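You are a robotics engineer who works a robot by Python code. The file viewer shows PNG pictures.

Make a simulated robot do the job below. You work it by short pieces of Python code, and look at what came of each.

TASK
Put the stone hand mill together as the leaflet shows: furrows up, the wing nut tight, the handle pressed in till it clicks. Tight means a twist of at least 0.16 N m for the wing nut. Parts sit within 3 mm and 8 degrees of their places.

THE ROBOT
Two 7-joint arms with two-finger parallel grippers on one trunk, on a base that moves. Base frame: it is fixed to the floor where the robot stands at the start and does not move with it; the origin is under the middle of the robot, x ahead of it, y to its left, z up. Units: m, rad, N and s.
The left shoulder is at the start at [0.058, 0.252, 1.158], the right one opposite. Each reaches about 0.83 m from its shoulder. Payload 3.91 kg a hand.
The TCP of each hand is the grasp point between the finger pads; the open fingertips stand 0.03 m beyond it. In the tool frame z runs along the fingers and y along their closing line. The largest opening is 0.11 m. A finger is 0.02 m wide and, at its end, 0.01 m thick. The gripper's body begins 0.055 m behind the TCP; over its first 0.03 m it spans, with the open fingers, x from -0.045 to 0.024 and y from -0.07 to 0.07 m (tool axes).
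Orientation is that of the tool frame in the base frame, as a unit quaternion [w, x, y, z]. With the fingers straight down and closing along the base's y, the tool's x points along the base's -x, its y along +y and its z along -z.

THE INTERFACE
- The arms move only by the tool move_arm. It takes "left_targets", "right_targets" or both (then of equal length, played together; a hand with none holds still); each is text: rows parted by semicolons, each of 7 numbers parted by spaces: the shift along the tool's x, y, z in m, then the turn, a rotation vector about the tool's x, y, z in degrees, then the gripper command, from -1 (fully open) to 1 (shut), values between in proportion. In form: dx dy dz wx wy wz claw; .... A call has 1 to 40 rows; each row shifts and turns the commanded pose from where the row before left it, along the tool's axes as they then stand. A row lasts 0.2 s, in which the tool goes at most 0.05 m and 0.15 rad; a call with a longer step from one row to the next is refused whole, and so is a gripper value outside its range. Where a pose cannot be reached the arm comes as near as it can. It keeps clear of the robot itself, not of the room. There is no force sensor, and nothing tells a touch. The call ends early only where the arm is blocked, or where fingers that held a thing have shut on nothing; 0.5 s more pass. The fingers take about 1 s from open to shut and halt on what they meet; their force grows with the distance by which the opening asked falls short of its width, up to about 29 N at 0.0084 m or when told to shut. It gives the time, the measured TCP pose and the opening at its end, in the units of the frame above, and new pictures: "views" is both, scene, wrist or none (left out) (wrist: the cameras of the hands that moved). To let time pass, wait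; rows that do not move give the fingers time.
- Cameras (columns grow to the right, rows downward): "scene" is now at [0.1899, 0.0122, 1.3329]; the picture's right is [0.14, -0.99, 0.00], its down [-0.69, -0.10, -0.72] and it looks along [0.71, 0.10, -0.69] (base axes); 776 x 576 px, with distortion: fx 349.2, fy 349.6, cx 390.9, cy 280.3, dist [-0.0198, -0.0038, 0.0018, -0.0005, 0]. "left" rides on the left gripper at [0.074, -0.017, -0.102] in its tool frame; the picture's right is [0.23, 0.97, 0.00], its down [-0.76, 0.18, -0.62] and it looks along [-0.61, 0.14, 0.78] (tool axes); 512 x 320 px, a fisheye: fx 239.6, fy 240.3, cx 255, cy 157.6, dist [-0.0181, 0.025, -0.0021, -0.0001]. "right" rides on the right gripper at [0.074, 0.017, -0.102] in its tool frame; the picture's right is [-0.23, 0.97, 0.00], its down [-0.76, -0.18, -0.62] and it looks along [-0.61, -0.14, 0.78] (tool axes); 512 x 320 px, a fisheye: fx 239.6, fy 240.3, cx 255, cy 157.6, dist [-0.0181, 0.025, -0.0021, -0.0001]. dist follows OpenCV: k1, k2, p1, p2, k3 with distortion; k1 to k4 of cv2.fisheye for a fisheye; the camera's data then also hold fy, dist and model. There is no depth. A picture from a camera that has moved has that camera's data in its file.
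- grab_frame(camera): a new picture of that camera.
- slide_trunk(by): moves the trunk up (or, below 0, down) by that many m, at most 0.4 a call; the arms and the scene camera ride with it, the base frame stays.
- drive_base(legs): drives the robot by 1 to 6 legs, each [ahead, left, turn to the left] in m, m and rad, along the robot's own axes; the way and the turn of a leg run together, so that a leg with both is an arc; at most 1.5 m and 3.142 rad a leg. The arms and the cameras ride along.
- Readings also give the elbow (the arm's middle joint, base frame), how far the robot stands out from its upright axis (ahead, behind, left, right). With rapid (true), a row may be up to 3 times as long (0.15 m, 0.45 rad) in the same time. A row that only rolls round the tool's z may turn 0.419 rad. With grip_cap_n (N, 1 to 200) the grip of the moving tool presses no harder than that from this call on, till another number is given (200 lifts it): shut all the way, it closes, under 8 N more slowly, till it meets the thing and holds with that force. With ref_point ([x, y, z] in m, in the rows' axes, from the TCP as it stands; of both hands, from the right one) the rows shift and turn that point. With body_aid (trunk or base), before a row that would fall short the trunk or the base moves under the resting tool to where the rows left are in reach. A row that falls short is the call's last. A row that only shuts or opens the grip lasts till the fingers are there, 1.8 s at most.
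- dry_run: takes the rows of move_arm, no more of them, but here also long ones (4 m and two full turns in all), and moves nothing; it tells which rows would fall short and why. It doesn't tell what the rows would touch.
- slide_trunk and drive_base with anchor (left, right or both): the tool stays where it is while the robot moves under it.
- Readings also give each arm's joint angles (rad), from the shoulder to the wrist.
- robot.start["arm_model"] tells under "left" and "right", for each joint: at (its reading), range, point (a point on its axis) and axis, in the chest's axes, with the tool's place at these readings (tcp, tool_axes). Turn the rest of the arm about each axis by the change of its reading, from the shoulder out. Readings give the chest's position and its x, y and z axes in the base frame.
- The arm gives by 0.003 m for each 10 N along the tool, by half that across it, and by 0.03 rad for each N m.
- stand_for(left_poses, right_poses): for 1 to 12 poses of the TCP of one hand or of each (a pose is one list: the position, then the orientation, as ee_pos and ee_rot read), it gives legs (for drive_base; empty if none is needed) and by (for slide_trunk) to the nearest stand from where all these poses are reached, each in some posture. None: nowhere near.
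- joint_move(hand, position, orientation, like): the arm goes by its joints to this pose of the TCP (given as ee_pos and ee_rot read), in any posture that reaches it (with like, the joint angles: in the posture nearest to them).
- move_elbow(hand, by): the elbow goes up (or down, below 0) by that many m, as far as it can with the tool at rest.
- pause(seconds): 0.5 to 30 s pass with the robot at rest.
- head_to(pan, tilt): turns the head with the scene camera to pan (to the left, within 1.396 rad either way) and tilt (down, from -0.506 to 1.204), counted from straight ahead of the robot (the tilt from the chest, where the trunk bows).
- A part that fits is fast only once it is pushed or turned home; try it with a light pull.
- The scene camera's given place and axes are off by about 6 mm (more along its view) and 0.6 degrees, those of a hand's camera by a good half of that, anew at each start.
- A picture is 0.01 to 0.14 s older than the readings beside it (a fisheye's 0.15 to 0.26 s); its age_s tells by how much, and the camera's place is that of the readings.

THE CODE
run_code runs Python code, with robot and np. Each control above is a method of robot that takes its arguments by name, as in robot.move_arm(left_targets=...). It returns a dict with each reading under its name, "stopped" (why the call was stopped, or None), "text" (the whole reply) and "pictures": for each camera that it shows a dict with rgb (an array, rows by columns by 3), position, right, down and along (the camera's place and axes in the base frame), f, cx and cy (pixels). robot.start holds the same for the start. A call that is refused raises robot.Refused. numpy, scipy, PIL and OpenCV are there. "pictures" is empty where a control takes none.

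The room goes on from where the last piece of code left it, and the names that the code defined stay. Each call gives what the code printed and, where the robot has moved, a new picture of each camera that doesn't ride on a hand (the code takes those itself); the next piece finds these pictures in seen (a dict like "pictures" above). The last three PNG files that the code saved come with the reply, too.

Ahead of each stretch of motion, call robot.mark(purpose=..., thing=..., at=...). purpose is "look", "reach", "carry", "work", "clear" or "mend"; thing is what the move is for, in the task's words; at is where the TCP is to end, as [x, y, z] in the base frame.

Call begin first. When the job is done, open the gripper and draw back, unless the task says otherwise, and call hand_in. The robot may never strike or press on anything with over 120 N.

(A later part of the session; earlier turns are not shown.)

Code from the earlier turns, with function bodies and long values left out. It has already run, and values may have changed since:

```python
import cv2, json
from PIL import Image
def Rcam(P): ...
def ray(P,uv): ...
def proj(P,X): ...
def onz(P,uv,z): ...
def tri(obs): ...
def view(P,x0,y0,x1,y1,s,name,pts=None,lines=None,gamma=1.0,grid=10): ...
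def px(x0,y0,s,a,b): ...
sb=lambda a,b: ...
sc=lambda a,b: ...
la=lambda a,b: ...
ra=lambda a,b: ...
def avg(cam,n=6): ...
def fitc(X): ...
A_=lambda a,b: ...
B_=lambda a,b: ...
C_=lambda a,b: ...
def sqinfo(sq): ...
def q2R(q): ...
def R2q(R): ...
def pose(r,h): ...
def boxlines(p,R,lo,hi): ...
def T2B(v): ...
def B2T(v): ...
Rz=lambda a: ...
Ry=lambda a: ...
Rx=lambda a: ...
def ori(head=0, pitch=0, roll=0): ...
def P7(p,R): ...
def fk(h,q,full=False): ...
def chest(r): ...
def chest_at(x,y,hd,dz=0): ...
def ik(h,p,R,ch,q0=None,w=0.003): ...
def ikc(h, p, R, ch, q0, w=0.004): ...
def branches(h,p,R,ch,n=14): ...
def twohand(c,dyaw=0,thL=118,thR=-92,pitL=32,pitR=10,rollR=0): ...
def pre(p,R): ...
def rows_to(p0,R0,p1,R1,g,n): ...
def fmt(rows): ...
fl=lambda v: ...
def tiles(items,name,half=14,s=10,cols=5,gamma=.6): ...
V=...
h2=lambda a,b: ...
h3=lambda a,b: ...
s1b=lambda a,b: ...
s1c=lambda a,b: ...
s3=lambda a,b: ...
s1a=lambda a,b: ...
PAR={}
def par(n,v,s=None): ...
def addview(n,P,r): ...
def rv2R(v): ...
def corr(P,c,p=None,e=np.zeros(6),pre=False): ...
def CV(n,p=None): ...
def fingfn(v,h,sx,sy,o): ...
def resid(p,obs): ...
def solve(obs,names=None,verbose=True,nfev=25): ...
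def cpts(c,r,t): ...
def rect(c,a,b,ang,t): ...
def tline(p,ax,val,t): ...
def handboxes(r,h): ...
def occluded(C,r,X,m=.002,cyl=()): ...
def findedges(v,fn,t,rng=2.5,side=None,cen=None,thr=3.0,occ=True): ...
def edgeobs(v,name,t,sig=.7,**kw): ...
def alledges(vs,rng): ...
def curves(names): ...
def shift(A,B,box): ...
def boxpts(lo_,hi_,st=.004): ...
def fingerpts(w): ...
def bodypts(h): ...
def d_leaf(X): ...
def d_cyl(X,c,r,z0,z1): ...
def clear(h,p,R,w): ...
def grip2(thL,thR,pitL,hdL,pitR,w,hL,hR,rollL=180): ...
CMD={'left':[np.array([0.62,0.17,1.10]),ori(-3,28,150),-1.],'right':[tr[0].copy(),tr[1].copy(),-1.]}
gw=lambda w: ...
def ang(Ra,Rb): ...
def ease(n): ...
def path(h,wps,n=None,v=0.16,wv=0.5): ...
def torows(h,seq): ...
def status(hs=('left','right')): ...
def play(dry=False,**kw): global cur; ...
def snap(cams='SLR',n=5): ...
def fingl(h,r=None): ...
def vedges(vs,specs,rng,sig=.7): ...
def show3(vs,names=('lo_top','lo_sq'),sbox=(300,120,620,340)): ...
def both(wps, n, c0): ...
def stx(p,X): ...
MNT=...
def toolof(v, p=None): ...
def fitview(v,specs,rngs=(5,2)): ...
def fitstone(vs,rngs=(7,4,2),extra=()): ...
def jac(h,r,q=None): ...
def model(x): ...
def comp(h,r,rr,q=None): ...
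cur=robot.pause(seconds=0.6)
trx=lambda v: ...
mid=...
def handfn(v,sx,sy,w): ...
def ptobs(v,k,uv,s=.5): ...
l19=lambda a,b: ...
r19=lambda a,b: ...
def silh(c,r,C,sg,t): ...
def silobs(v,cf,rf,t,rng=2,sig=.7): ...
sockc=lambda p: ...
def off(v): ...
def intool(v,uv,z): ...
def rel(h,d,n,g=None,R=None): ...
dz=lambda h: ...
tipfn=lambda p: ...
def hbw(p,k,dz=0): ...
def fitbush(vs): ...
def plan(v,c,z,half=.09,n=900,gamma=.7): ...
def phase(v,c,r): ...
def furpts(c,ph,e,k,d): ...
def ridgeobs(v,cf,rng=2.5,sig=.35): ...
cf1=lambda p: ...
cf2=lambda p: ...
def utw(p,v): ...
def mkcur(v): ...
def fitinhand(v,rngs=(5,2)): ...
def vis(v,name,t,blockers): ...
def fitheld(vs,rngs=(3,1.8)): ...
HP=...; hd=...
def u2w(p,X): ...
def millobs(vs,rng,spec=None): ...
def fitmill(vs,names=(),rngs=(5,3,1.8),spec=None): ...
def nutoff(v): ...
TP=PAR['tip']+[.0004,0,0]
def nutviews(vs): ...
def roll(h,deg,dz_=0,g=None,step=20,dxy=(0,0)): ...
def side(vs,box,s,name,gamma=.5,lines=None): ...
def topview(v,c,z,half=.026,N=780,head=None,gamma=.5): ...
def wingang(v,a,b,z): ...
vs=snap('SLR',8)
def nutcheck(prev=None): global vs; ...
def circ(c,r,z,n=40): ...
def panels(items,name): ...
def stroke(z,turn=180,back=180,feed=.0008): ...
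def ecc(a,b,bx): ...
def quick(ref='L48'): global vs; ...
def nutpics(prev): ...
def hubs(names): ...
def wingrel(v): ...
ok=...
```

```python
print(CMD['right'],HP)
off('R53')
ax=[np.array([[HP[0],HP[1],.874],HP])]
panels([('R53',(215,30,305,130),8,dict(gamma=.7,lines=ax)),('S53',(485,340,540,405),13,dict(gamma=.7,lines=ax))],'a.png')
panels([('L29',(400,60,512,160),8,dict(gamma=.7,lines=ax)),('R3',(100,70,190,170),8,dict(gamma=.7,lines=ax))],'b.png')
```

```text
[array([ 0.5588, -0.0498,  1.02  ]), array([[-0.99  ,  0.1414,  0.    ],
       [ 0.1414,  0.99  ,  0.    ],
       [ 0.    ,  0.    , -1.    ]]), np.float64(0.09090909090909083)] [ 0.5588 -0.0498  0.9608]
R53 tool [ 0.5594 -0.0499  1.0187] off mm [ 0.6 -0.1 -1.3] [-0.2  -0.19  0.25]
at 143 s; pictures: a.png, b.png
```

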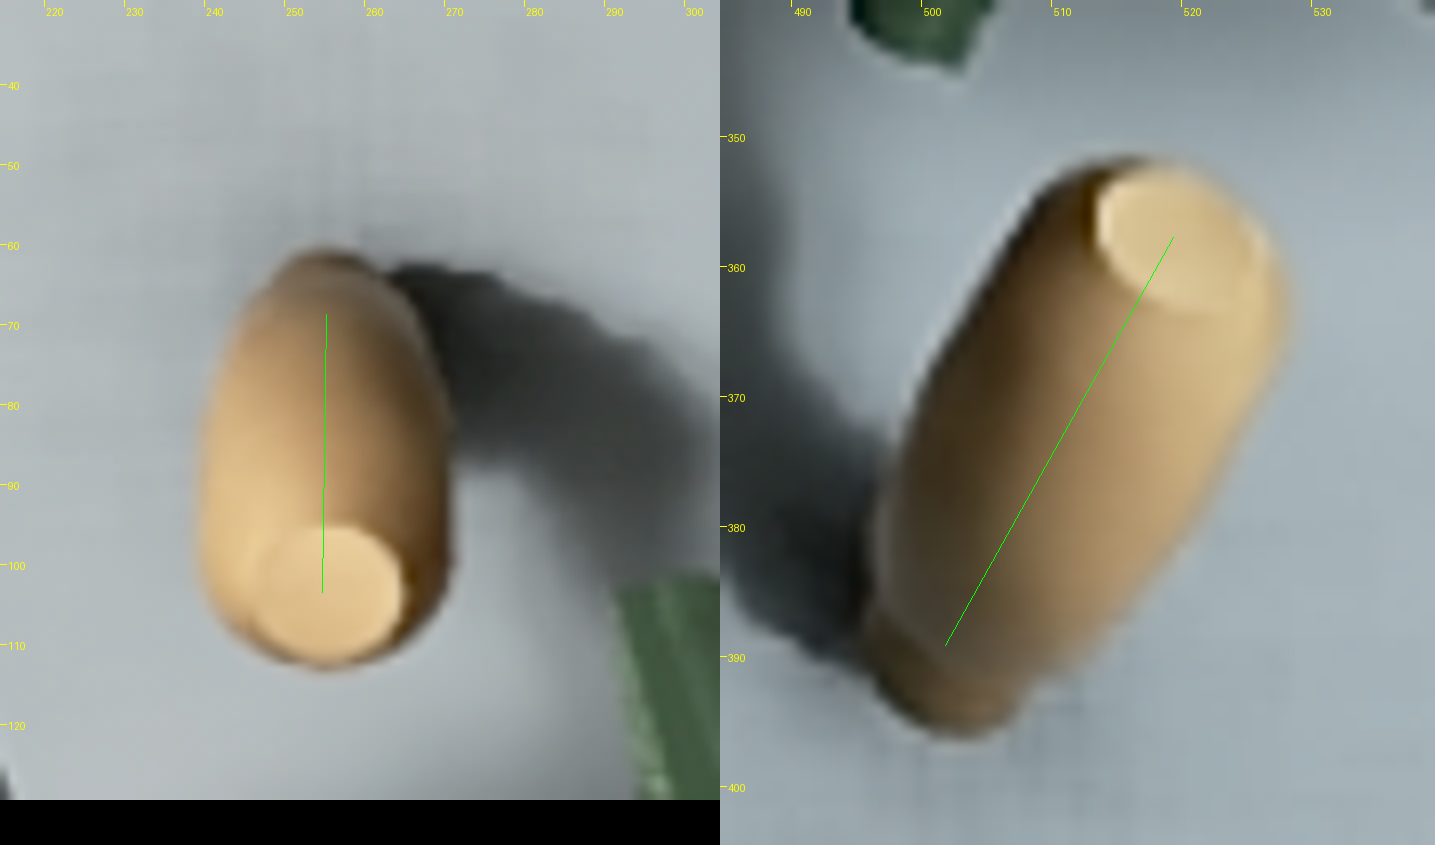

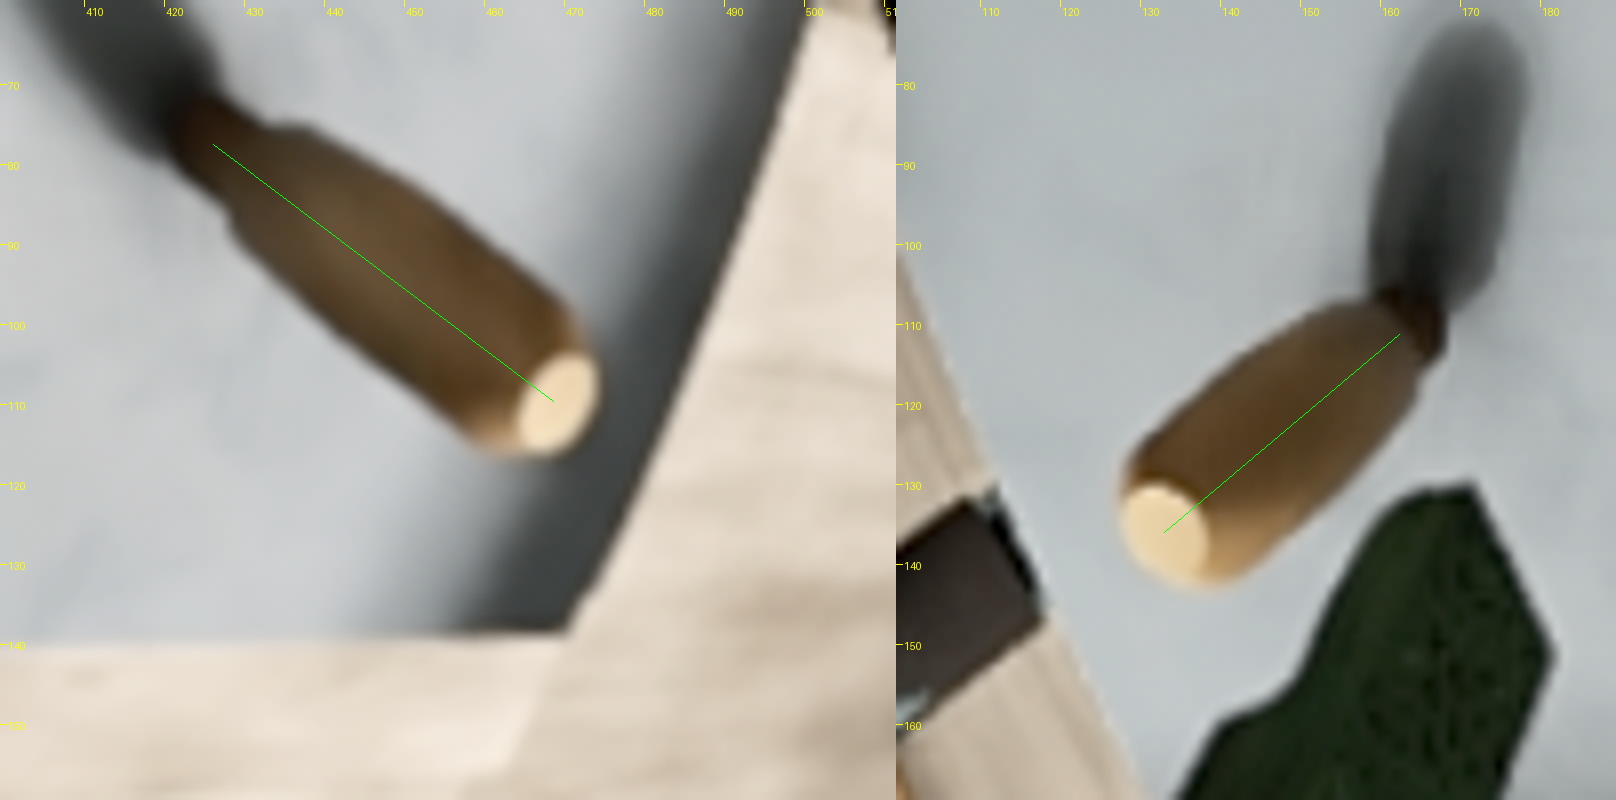

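```python
SK=u2w(PAR,np.array([0,-PAR['sock'][0],PAR['sock'][1]]));print('socket top',SK)
pl,Rl,_=CMD['left'];pr,Rr,gr=CMD['right'];go=gw(.046)
pe=np.array([.575,.345,1.055]);Re=hd(-8)
t,M=MNT['L'];C=dict(CV('L53'));Rc=Re@M;C.update(position=pe+Re@t,right=Rc[:,0],down=Rc[:,1],along=Rc[:,2]);print('socket in left cam',proj(C,np.array([SK,SK+[0,0,.02]])))
L=[[pl,Rl,go]];Rq=[[pr,Rr,gr]]
CMD['left'][2]=go
L+=path('left',[(pl+[0,0,.03],Rl,go),(np.array([.595,.215,1.05]),mid(Rl,Re,.25),go),(pe,Re,go)],n=14)
CMD['left'][2]=1.
Rq+=path('right',[(np.array([HP[0],HP[1]+.0003,.935]),Rr,gr)],n=14)
if play(left=L,right=Rq,dry=True):
    robot.mark(purpose='clear',thing='wing nut',at=list(pe))
    play(left=L[:1],views='none')
    robot.mark(purpose='reach',thing='handle',at=[HP[0],HP[1],.935])
    play(left=L[1:],right=Rq[1:],views='none')
    vs=snap('SLR',8);fitmill(vs[:2],['u2']);print(PAR['u2'],np.degrees(PAR['u2'][3]))
    panels([(vs[1],(0,0,512,320),1.8,dict(gamma=.7,grid=50)),(vs[2],(0,0,512,320),1.8,dict(gamma=.7,grid=50,lines=ax))],'a.png')
    panels([(vs[0],(315,260,405,340),10,dict(gamma=.5)),(vs[2],(190,60,320,220),5,dict(gamma=.6,lines=ax))],'b.png')
```

```text
socket top [0.5959 0.1189 0.972 ]
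socket in left cam [[460.7621 105.8593]
 [471.8165 115.0359]]
dry: every row is in reach
t 144.0 stopped None chest [0.1795, 0.024, 1.1666]
  left [0.5983 0.1765 0.9967] meas-cmd mm [0.  1.4 1.2] rot deg [-0.15  0.06  0.16] w 0.0466 q [2.143, 0.553, -1.665, 1.84, 1.684, -1.52, -1.141] elb [0.4  0.51 1.2 ]
t 147.2 stopped None chest [0.1796, 0.0241, 1.1663]
  left [0.5765 0.3469 1.0566] meas-cmd mm [1.5 1.9 1.6] rot deg [ 0.22 -0.13 -0.02] w 0.0466 q [2.206, 0.997, -1.56, 1.925, 1.735, -1.703, -2.426] elb [0.28 0.6  1.2 ]
  right [ 0.5578 -0.0491  0.9336] meas-cmd mm [-1.   0.4 -1.4] rot deg [-0.12 -0.11  0.22] w 0.05 q [2.018, 0.567, -1.698, 2.049, -1.616, 1.463, -1.436] elb [ 0.57 -0.28  1.16]
['S54', 'L54', 'R54']
[ 0.5991  0.1757  0.9563 -0.0521] -2.9851149861778046
at 147 s; pictures: scene, a.png, b.png
```

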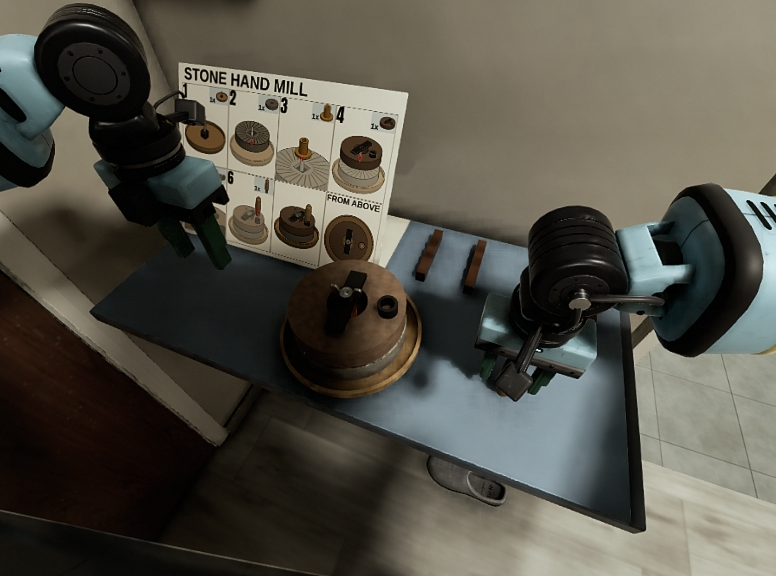

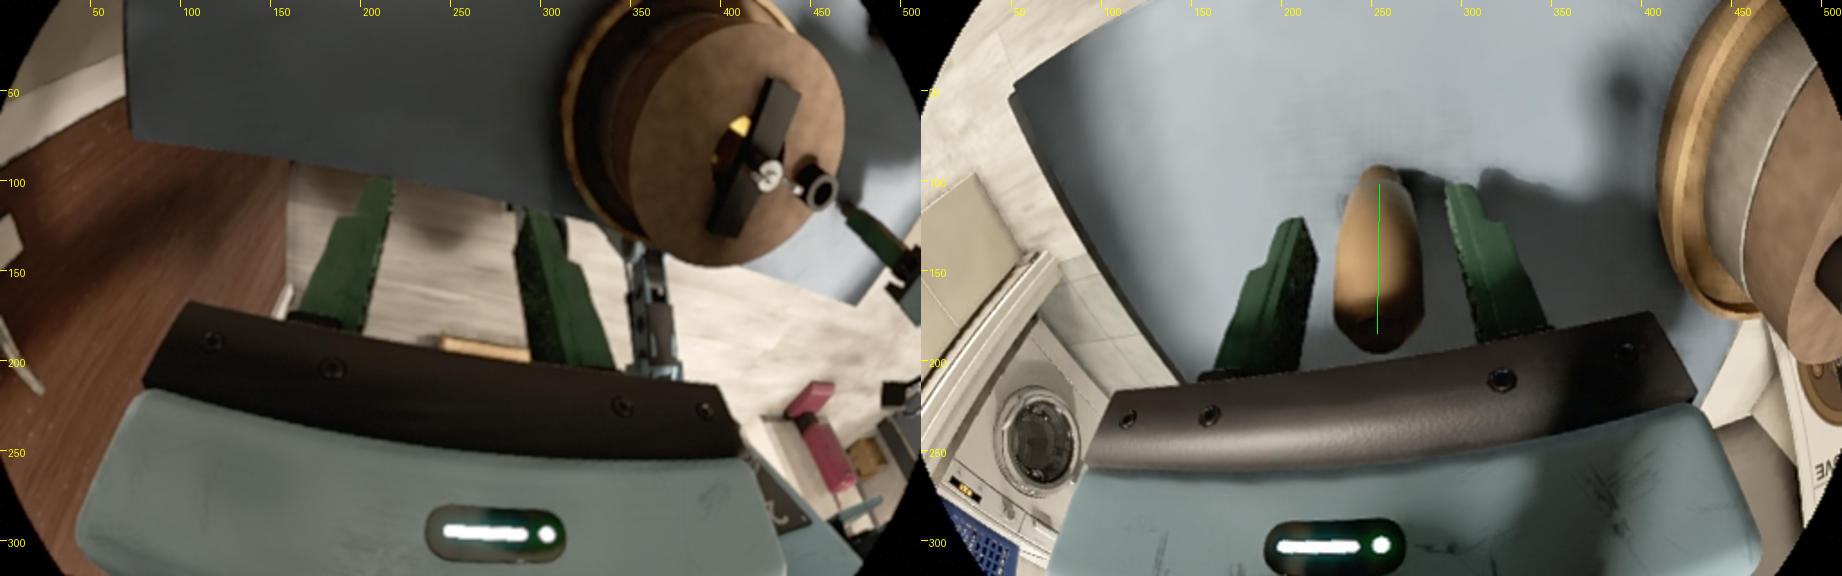

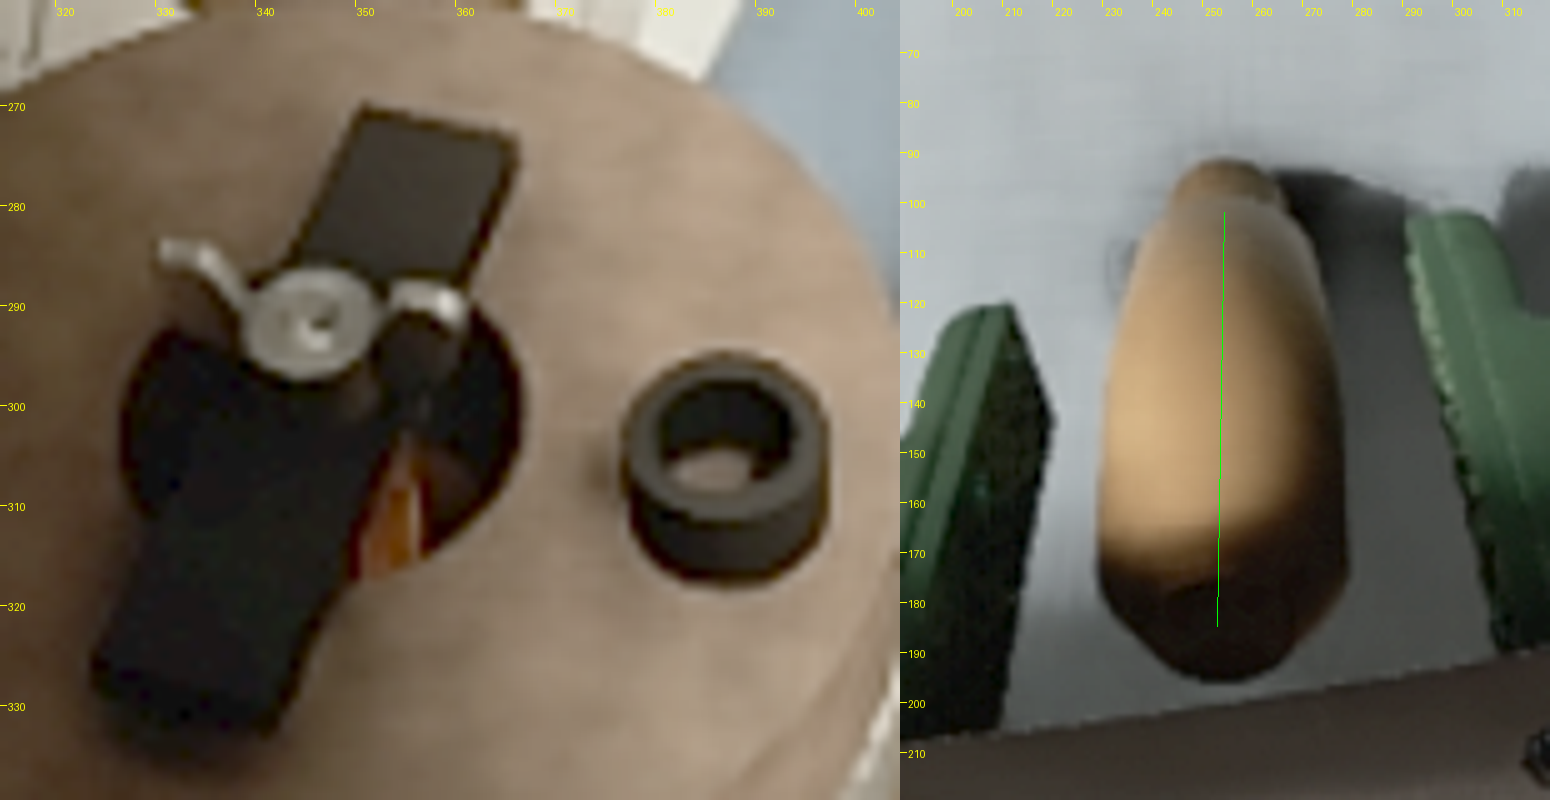

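```python
pr,Rr,gr=CMD['right']
play(right=[[pr,Rr,1.]],views='none',grip_cap_n=200)
v55=snap('R',5)
print('moved in grip: top',ecc('R54',v55[0],(235,180,275,200)),'peg',ecc('R54',v55[0],(238,86,270,104)))
if .022<cur['right_gripper_width']<.032:
    SK=u2w(PAR,np.array([0,-PAR['sock'][0],PAR['sock'][1]]));ph=np.r_[SK[:2],1.037]
    robot.mark(purpose='carry',thing='handle',at=[SK[0],SK[1],1.016])
    seq=path('right',[(pr+[0,0,.04],Rr,1.),(np.array([.569,-.005,1.035]),Rr,1.),(np.array([.590,.092,1.056]),Rr,1.),(ph+[0,0,.008],Rr,1.),(ph,Rr,1.)],n=14)
    if play(right=seq,dry=True): play(right=seq,views='none')
    vs=snap('SLR',8);fitmill(vs,['u2']);print(PAR['u2'],np.degrees(PAR['u2'][3]));off(vs[2])
    ax=[np.array([SK-[0,0,.016],SK+[0,0,.09]])]
    panels([(vs[0],(355,250,420,330),9,dict(gamma=.6,lines=ax)),(vs[1],(435,80,512,160),9,dict(gamma=.6,lines=ax))],'a.png')
    panels([(v55[0],(200,60,310,210),6,dict(gamma=.6)),(vs[2],(200,60,310,210),6,dict(gamma=.6,lines=ax+curves(['u_sot','u_soi'])))],'b.png')
```

```text
t 148.0 stopped None chest [0.1796, 0.024, 1.1663]
  right [ 0.5578 -0.0494  0.9333] meas-cmd mm [-1.   0.1 -1.7] rot deg [-0.12 -0.11  0.22] w 0.026 q [2.018, 0.569, -1.698, 2.049, -1.616, 1.463, -1.436] elb [ 0.57 -0.28  1.16]
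['R55']
moved in grip: top [-0.73  2.03  0.84] peg [-0.25  0.72  0.99]
dry: every row is in reach
t 151.3 stopped None chest [0.1788, 0.0235, 1.166]
  right [0.5943 0.1184 1.0355] meas-cmd mm [-1.8 -0.4 -1.5] rot deg [-0.12 -0.11  0.22] w 0.026 q [2.162, 0.052, -1.566, 1.471, -1.415, 1.602, -1.496] elb [ 0.56 -0.11  1.21]
['S56', 'L56', 'R56']
[ 0.5989  0.1756  0.9562 -0.0482] -2.7609381191955644
R56 tool [0.5955 0.1185 1.0357] off mm [-0.6 -0.3 -1.3] [-0.22 -0.19  0.28]
at 151 s; pictures: scene, a.png, b.png
```

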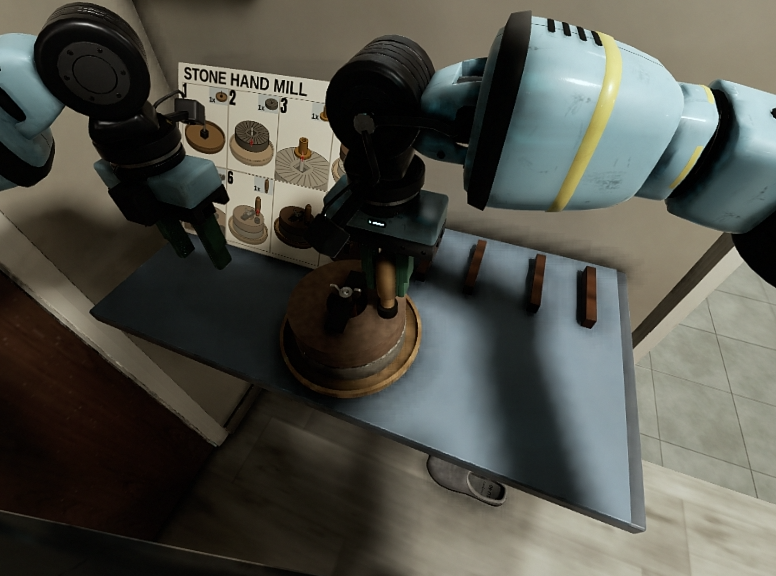

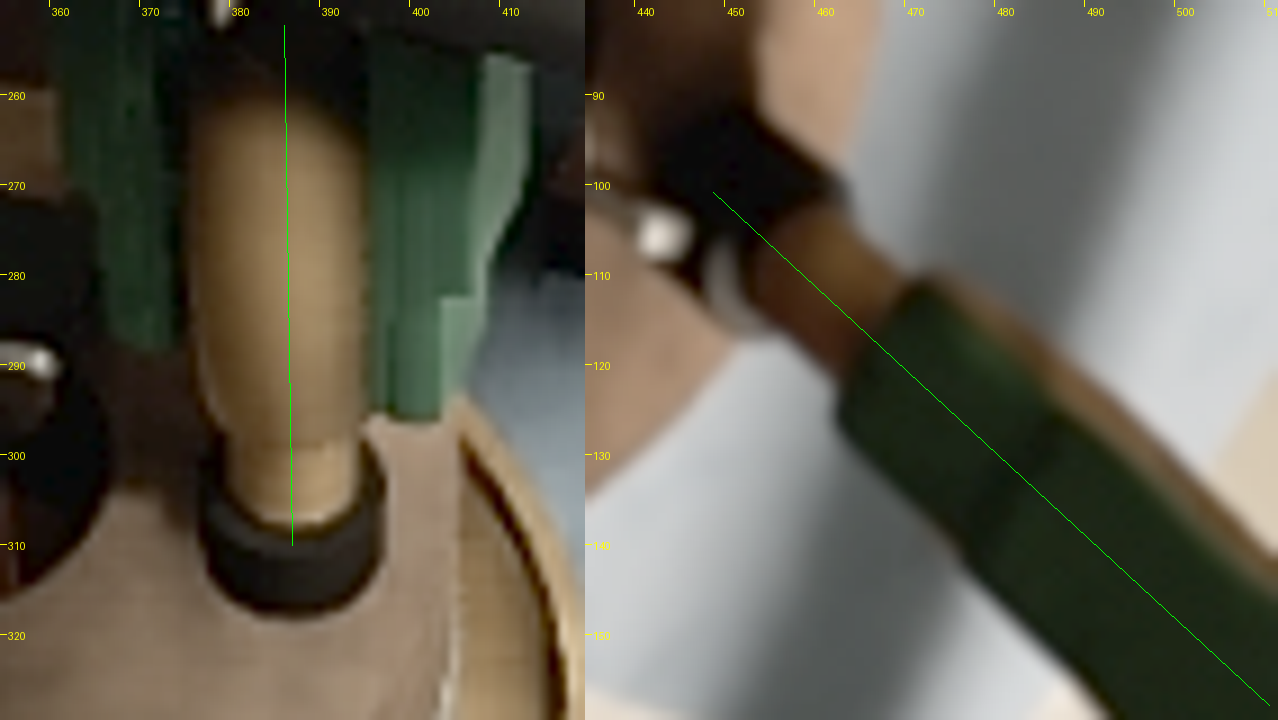

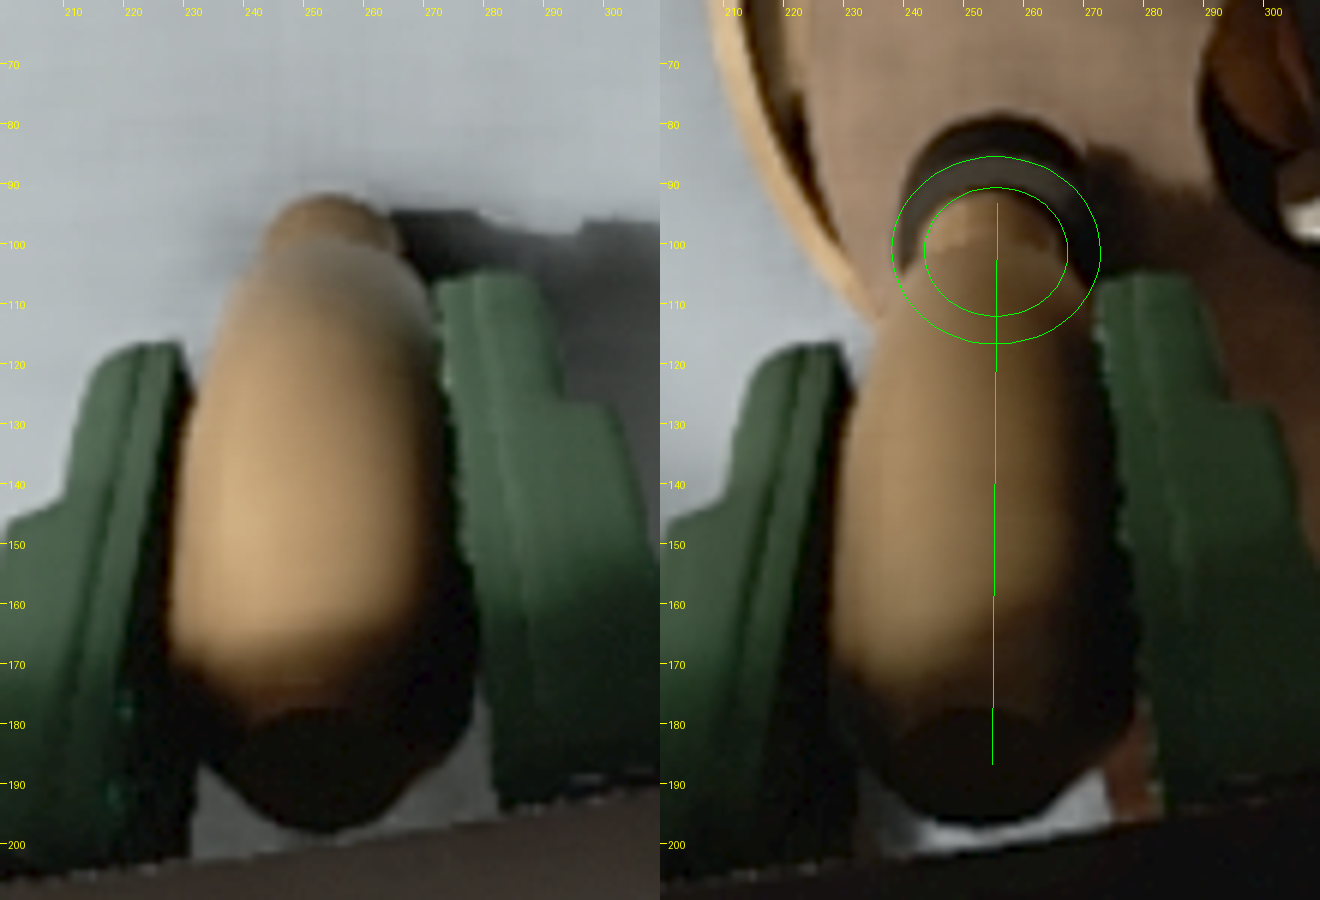

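```python
def ring(c,r,t): return np.c_[c[0]+r*np.cos(t),c[1]+r*np.sin(t),c[2]+0*t]
def arcobs(v,fn,c,half,rng,n=15,thr=2):
    C=CV(v)['position'];a=np.arctan2(C[1]-c[1],C[0]-c[0]);t=a+np.radians(np.linspace(-half,half,n))
    t,uv,nr=findedges(v,fn,t,rng=rng,occ=False,thr=thr)
    return [(v,(lambda p,fn=fn,t=t:fn(p,t)),uv,nr,.5,'arc')] if len(t) else []
def sil2(v,cf,rf,t,rng,thr=2):
    out=[];C=CV(v)['position']
    for sg in(1,-1):
        fn=lambda p,t,sg=sg:silh(cf(p),rf(p),C,sg,t);tt,uv,n=findedges(v,fn,t,rng=rng,occ=False,thr=thr)
        if len(tt): out.append((v,(lambda p,fn=fn,tt=tt:fn(p,tt)),uv,n,.5,'sil'))
    return out
par('skc',np.r_[SK[:2],.0133],[.003,.003,.001]);par('peg',np.r_[SK[:2],.9755,.0087],[.003,.003,.002,.001])
for rng in(2.5,1.5):
    E=[]
    for v in vs:
        E+=arcobs(v,lambda p,t:ring([*p['skc'][:2],p['u2'][2]],p['skc'][2],t),SK,80,rng)
        E+=sil2(v,lambda p:p['skc'][:2],lambda p:p['skc'][2],np.linspace(.958,.970,6),rng)
        E+=arcobs(v,lambda p,t:ring(p['peg'][:3],p['peg'][3],t),SK,80,rng)
        if v[0]!='R': E+=sil2(v,lambda p:p['peg'][:2],lambda p:p['peg'][3],np.linspace(.977,.984,6),rng)
    solve(E,names=['skc','peg'])
print('peg-socket mm',((PAR['peg'][:2]-PAR['skc'][:2])*1e3).round(2))
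ln=[circ(PAR['peg'],PAR['peg'][3],PAR['peg'][2]),circ(PAR['skc'],PAR['skc'][2],PAR['u2'][2]),circ(PAR['skc'],PAR['skc'][2],SK[2])]
panels([(vs[0],(370,285,405,325),16,dict(gamma=.5,lines=ln)),(vs[1],(435,85,475,130),14,dict(gamma=.5,lines=ln)),(vs[2],(232,72,278,118),14,dict(gamma=.5,lines=ln))],'a.png')
print('top in tool',intool(vs[2],(252.8,187.5),-.0275),'peg in tool',toolof(vs[2])[1].T@(PAR['peg'][:3]-toolof(vs[2])[0]))
```

```text
cost 39.56665824717148 135
skc [0.5961 0.1189 0.0134] +- [0.0001 0.0001 0.0001]
peg [0.5953 0.1179 0.9751 0.009 ] +- [0.0001 0.0001 0.0003 0.0001]
cost 24.591434687057777 137
skc [0.5961 0.1189 0.0133] +- [0.0001 0.0001 0.0001]
peg [0.5953 0.1179 0.9751 0.0089] +- [0.0001 0.0001 0.0003 0.0001]
peg-socket mm [-0.86 -0.95]
top in tool [ 0.0002 -0.0005 -0.0275] peg in tool [ 0.0004 -0.0004  0.0606]
at 151 s; pictures: a.png
```

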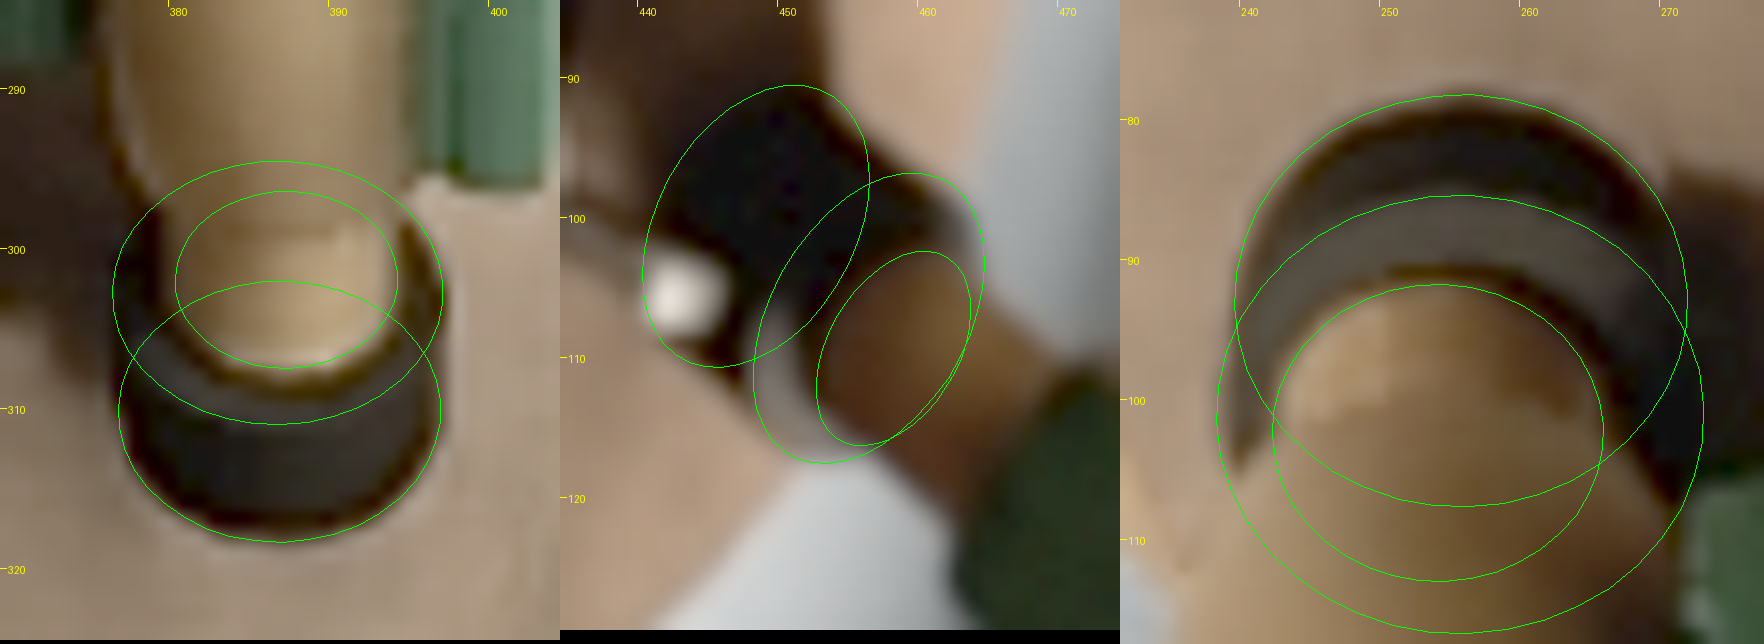

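```python
pr,Rr,gr=CMD['right']
seq=[[pr+[.0009,.001,-.0012],Rr,1.],[pr+[.0009,.001,-.0035],Rr,1.],[pr+[.0009,.001,-.008],Rr,1.],[pr+[.0009,.001,-.012],Rr,1.]]
play(right=seq,views='none')
def hcheck():
    global vs
    vs=snap('SLR',8);fitmill(vs,['u2']);print(PAR['u2'],np.degrees(PAR['u2'][3]).round(2));off(vs[2])
    print('handle top in hand cam, shift px',ecc('R56',vs[2],(236,183,272,199)))
    panels([(vs[0],(360,265,415,330),11,dict(gamma=.55)),(vs[1],(432,82,492,145),11,dict(gamma=.55)),(vs[2],(215,70,295,205),5.5,dict(gamma=.55))],'a.png')
hcheck()
```

```text
t 152.4 stopped None chest [0.1787, 0.0235, 1.166]
  right [0.5971 0.1199 1.0229] meas-cmd mm [ 0.1  0.1 -2.1] rot deg [-0.11  0.01  0.22] w 0.026 q [2.145, 0.051, -1.58, 1.468, -1.431, 1.588, -1.501] elb [ 0.57 -0.11  1.2 ]
['S57', 'L57', 'R57']
[ 0.5992  0.1757  0.9558 -0.0525] -3.01
R57 tool [0.5964 0.1196 1.0257] off mm [-0.6 -0.2  0.7] [-0.19 -0.15  0.17]
handle top in hand cam, shift px [0.2  0.06 0.96]
at 152 s; pictures: scene, a.png
```

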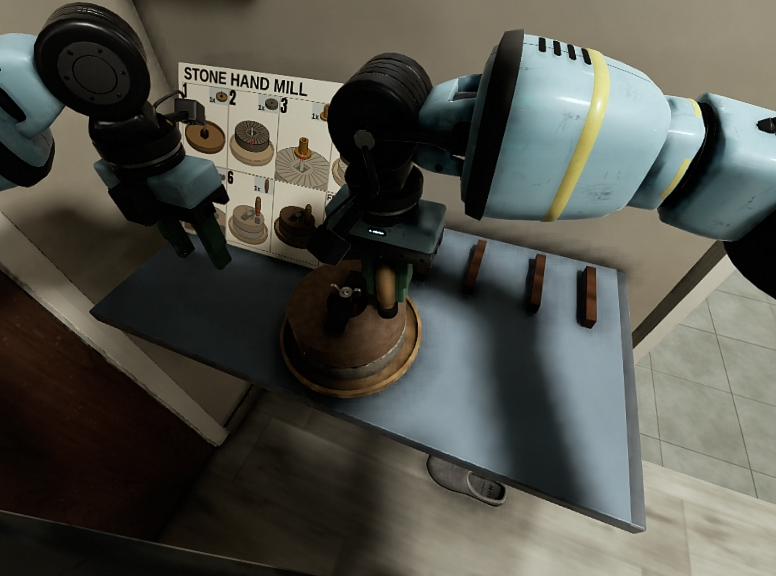

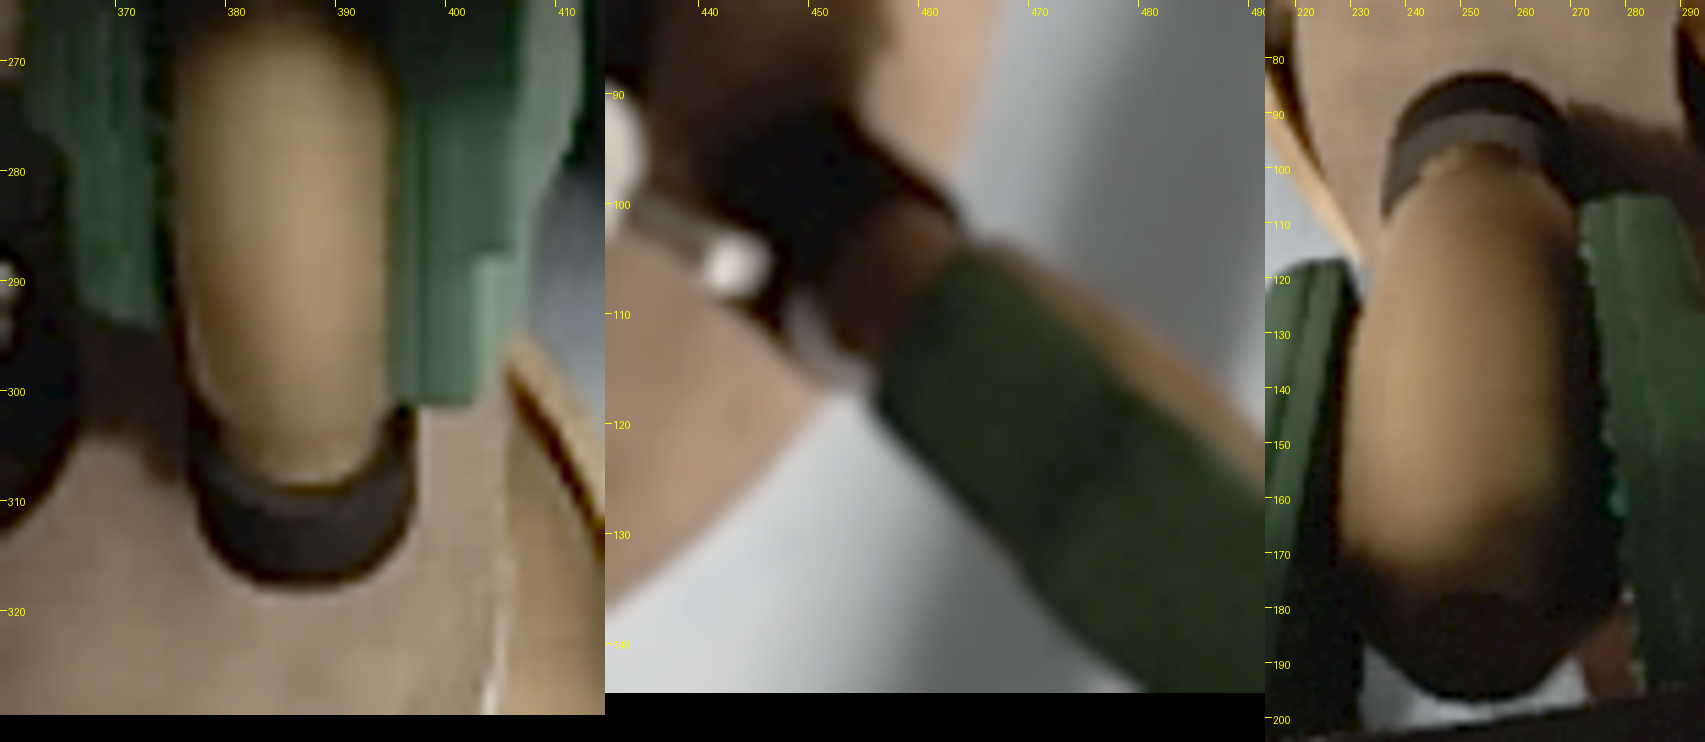

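```python
robot.mark(purpose='work',thing='handle',at=[.5966,.1196,1.016])
play(right=rel('right',[0,0,-.019],6),views='none')
hcheck()
```

```text
t 154.1 stopped None chest [0.177, 0.0251, 1.167]
  right [0.5981 0.1186 1.0146] meas-cmd mm [ 1.1 -1.2  8.6] rot deg [ 0.22 -0.13  0.1 ] w 0.0266 q [2.136, 0.056, -1.602, 1.475, -1.435, 1.555, -1.503] elb [ 0.57 -0.11  1.2 ]
['S58', 'L58', 'R58']
[ 0.5987  0.1757  0.9563 -0.0443] -2.54
R58 tool [0.5972 0.1183 1.0147] off mm [ 0.2 -1.4  8.7] [ 0.22 -0.2   0.1 ]
handle top in hand cam, shift px [nan nan nan]
at 154 s; pictures: scene, a.png
```

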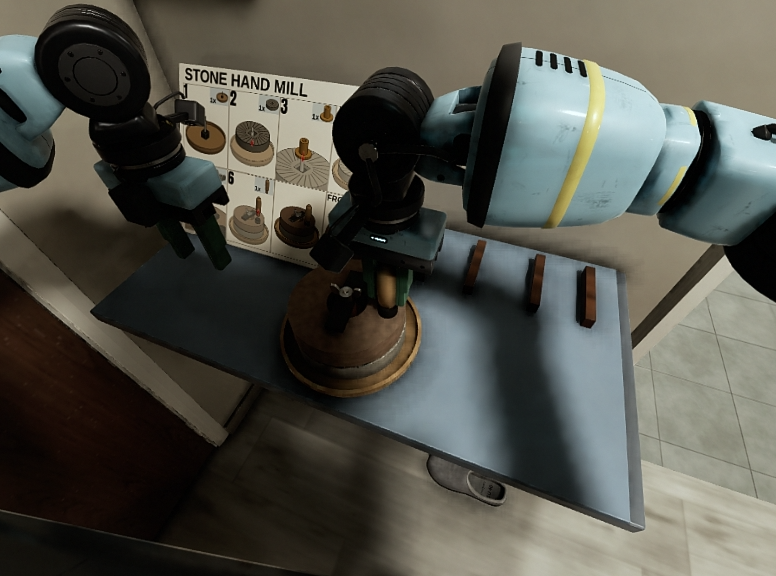

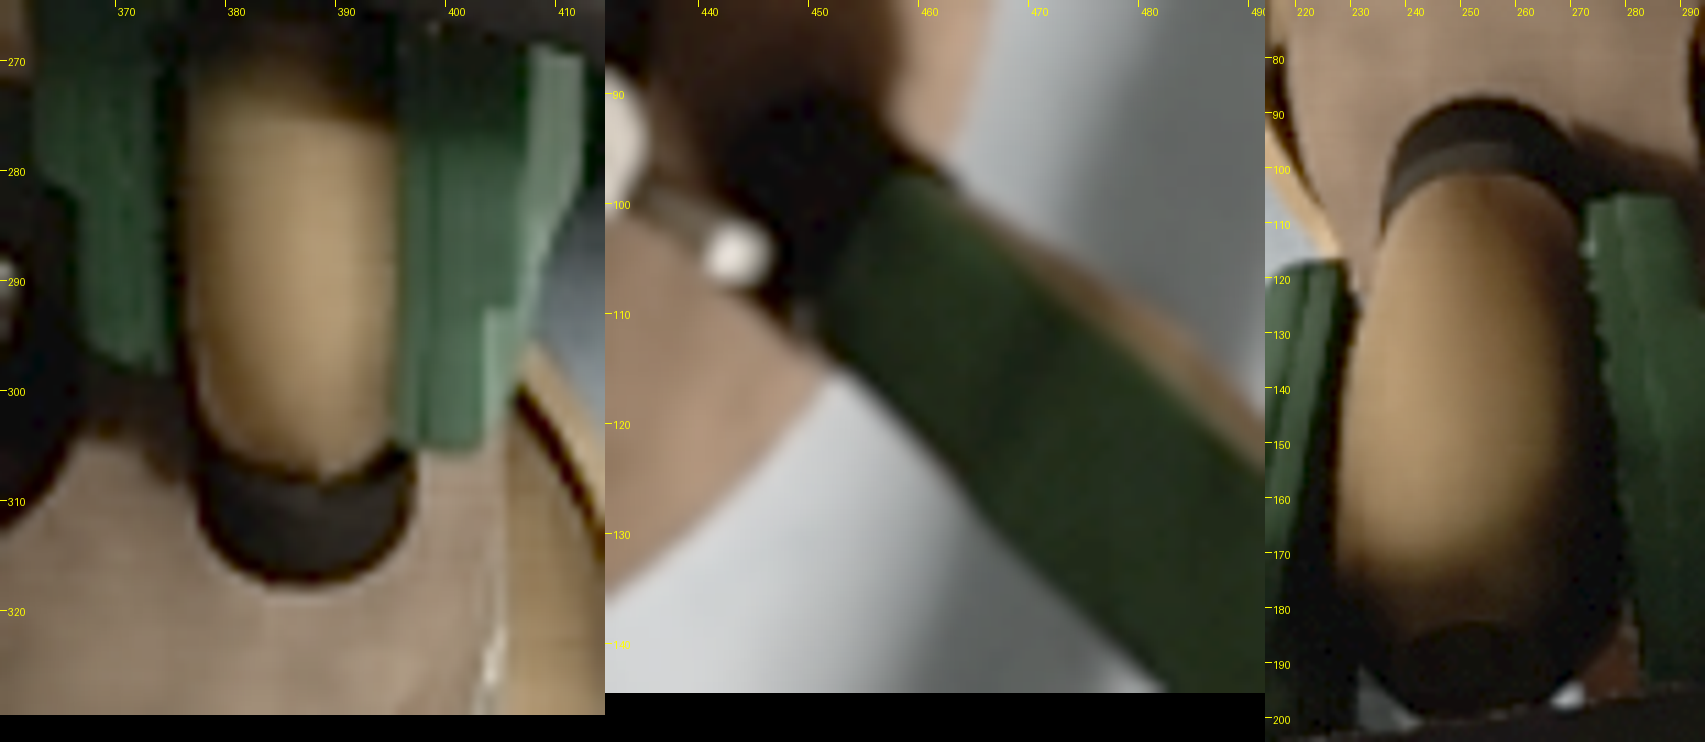

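```python
def fittop(v,z0,c):
    par('ht',np.r_[c[:2],z0,.0073],[.0002,.0002,.01,.0001])
    for rng in(3,1.5):
        E=arcobs(v,lambda p,t:ring(p['ht'][:3],p['ht'][3],t),c,60,rng,thr=.4);solve(E,names=['ht'],verbose=False)
    return PAR['ht'].copy()
V['R58'][0]['rgb']=avg('right',24)['rgb']
for v in['R56','R57','R58']:
    g=V[v][0]['rgb'].astype(float).mean(2)[:,250:256].mean(1);print(v,'rows84..106',g[84:107].round().astype(int),'\n    rows172..190',g[172:191].round(1))
# shape of the handle from the views of it standing on the table
H0=np.array([.5588,-.0497])
def prof(c,z0,zs,rs): return [circ(c,.0089,z0),circ(c,rs,z0+zs),circ(c,.0073,z0+.0868)]
ln=prof(H0,.874,.016,.0115)
panels([('L29',(410,62,480,122),10,dict(gamma=.5,lines=ln)),('R3',(120,95,180,150),10,dict(gamma=.5,lines=ln)),('S53',(488,345,535,402),10,dict(gamma=.6,lines=ln))],'a.png')
ln=prof(PAR['peg'],PAR['peg'][2],.016,.0115);l2=prof(PAR['skc'],.9562,.016,.0115)
panels([('R56',(225,75,285,205),6,dict(gamma=.4,lines=ln)),('S56',(370,280,405,325),14,dict(gamma=.6,lines=ln)),('R58',(225,75,285,205),6,dict(gamma=.4,lines=l2)),('S58',(370,280,405,325),14,dict(gamma=.6,lines=l2))],'b.png')
```

```text
R56 rows84..106 [ 4  6 16 22 22 22 20 11 30 45 52 52 51 52 55 52 46 42 40 40 40 38 37] 
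    rows172..190 [7.8 6.4 6.2 5.9 6.  4.9 2.2 2.1 2.1 2.1 2.1 2.1 2.1 2.2 2.1 2.2 2.1 2.1
 2. ]
R57 rows84..106 [ 2  3  4  3  3  4 11 23 24 23 23 20 14 16 19 20 21 23 27 29 32 33 34] 
    rows172..190 [8.7 7.6 6.7 6.2 5.7 4.4 2.4 2.1 2.1 2.3 2.3 2.3 2.2 2.1 2.4 2.2 2.3 2.2
 1.9]
R58 rows84..106 [69 71 60 32  5  2  4  4  4  4  4  6 13 14 14 14 14 17 23 23 23 24 25] 
    rows172..190 [14.6 11.9 10.4  9.1  7.9  6.8  6.2  6.2  6.3  6.6  6.9  2.6  2.2  2.3
  2.   1.8  1.8  1.9  1.8]
at 154 s; pictures: a.png, b.png
```

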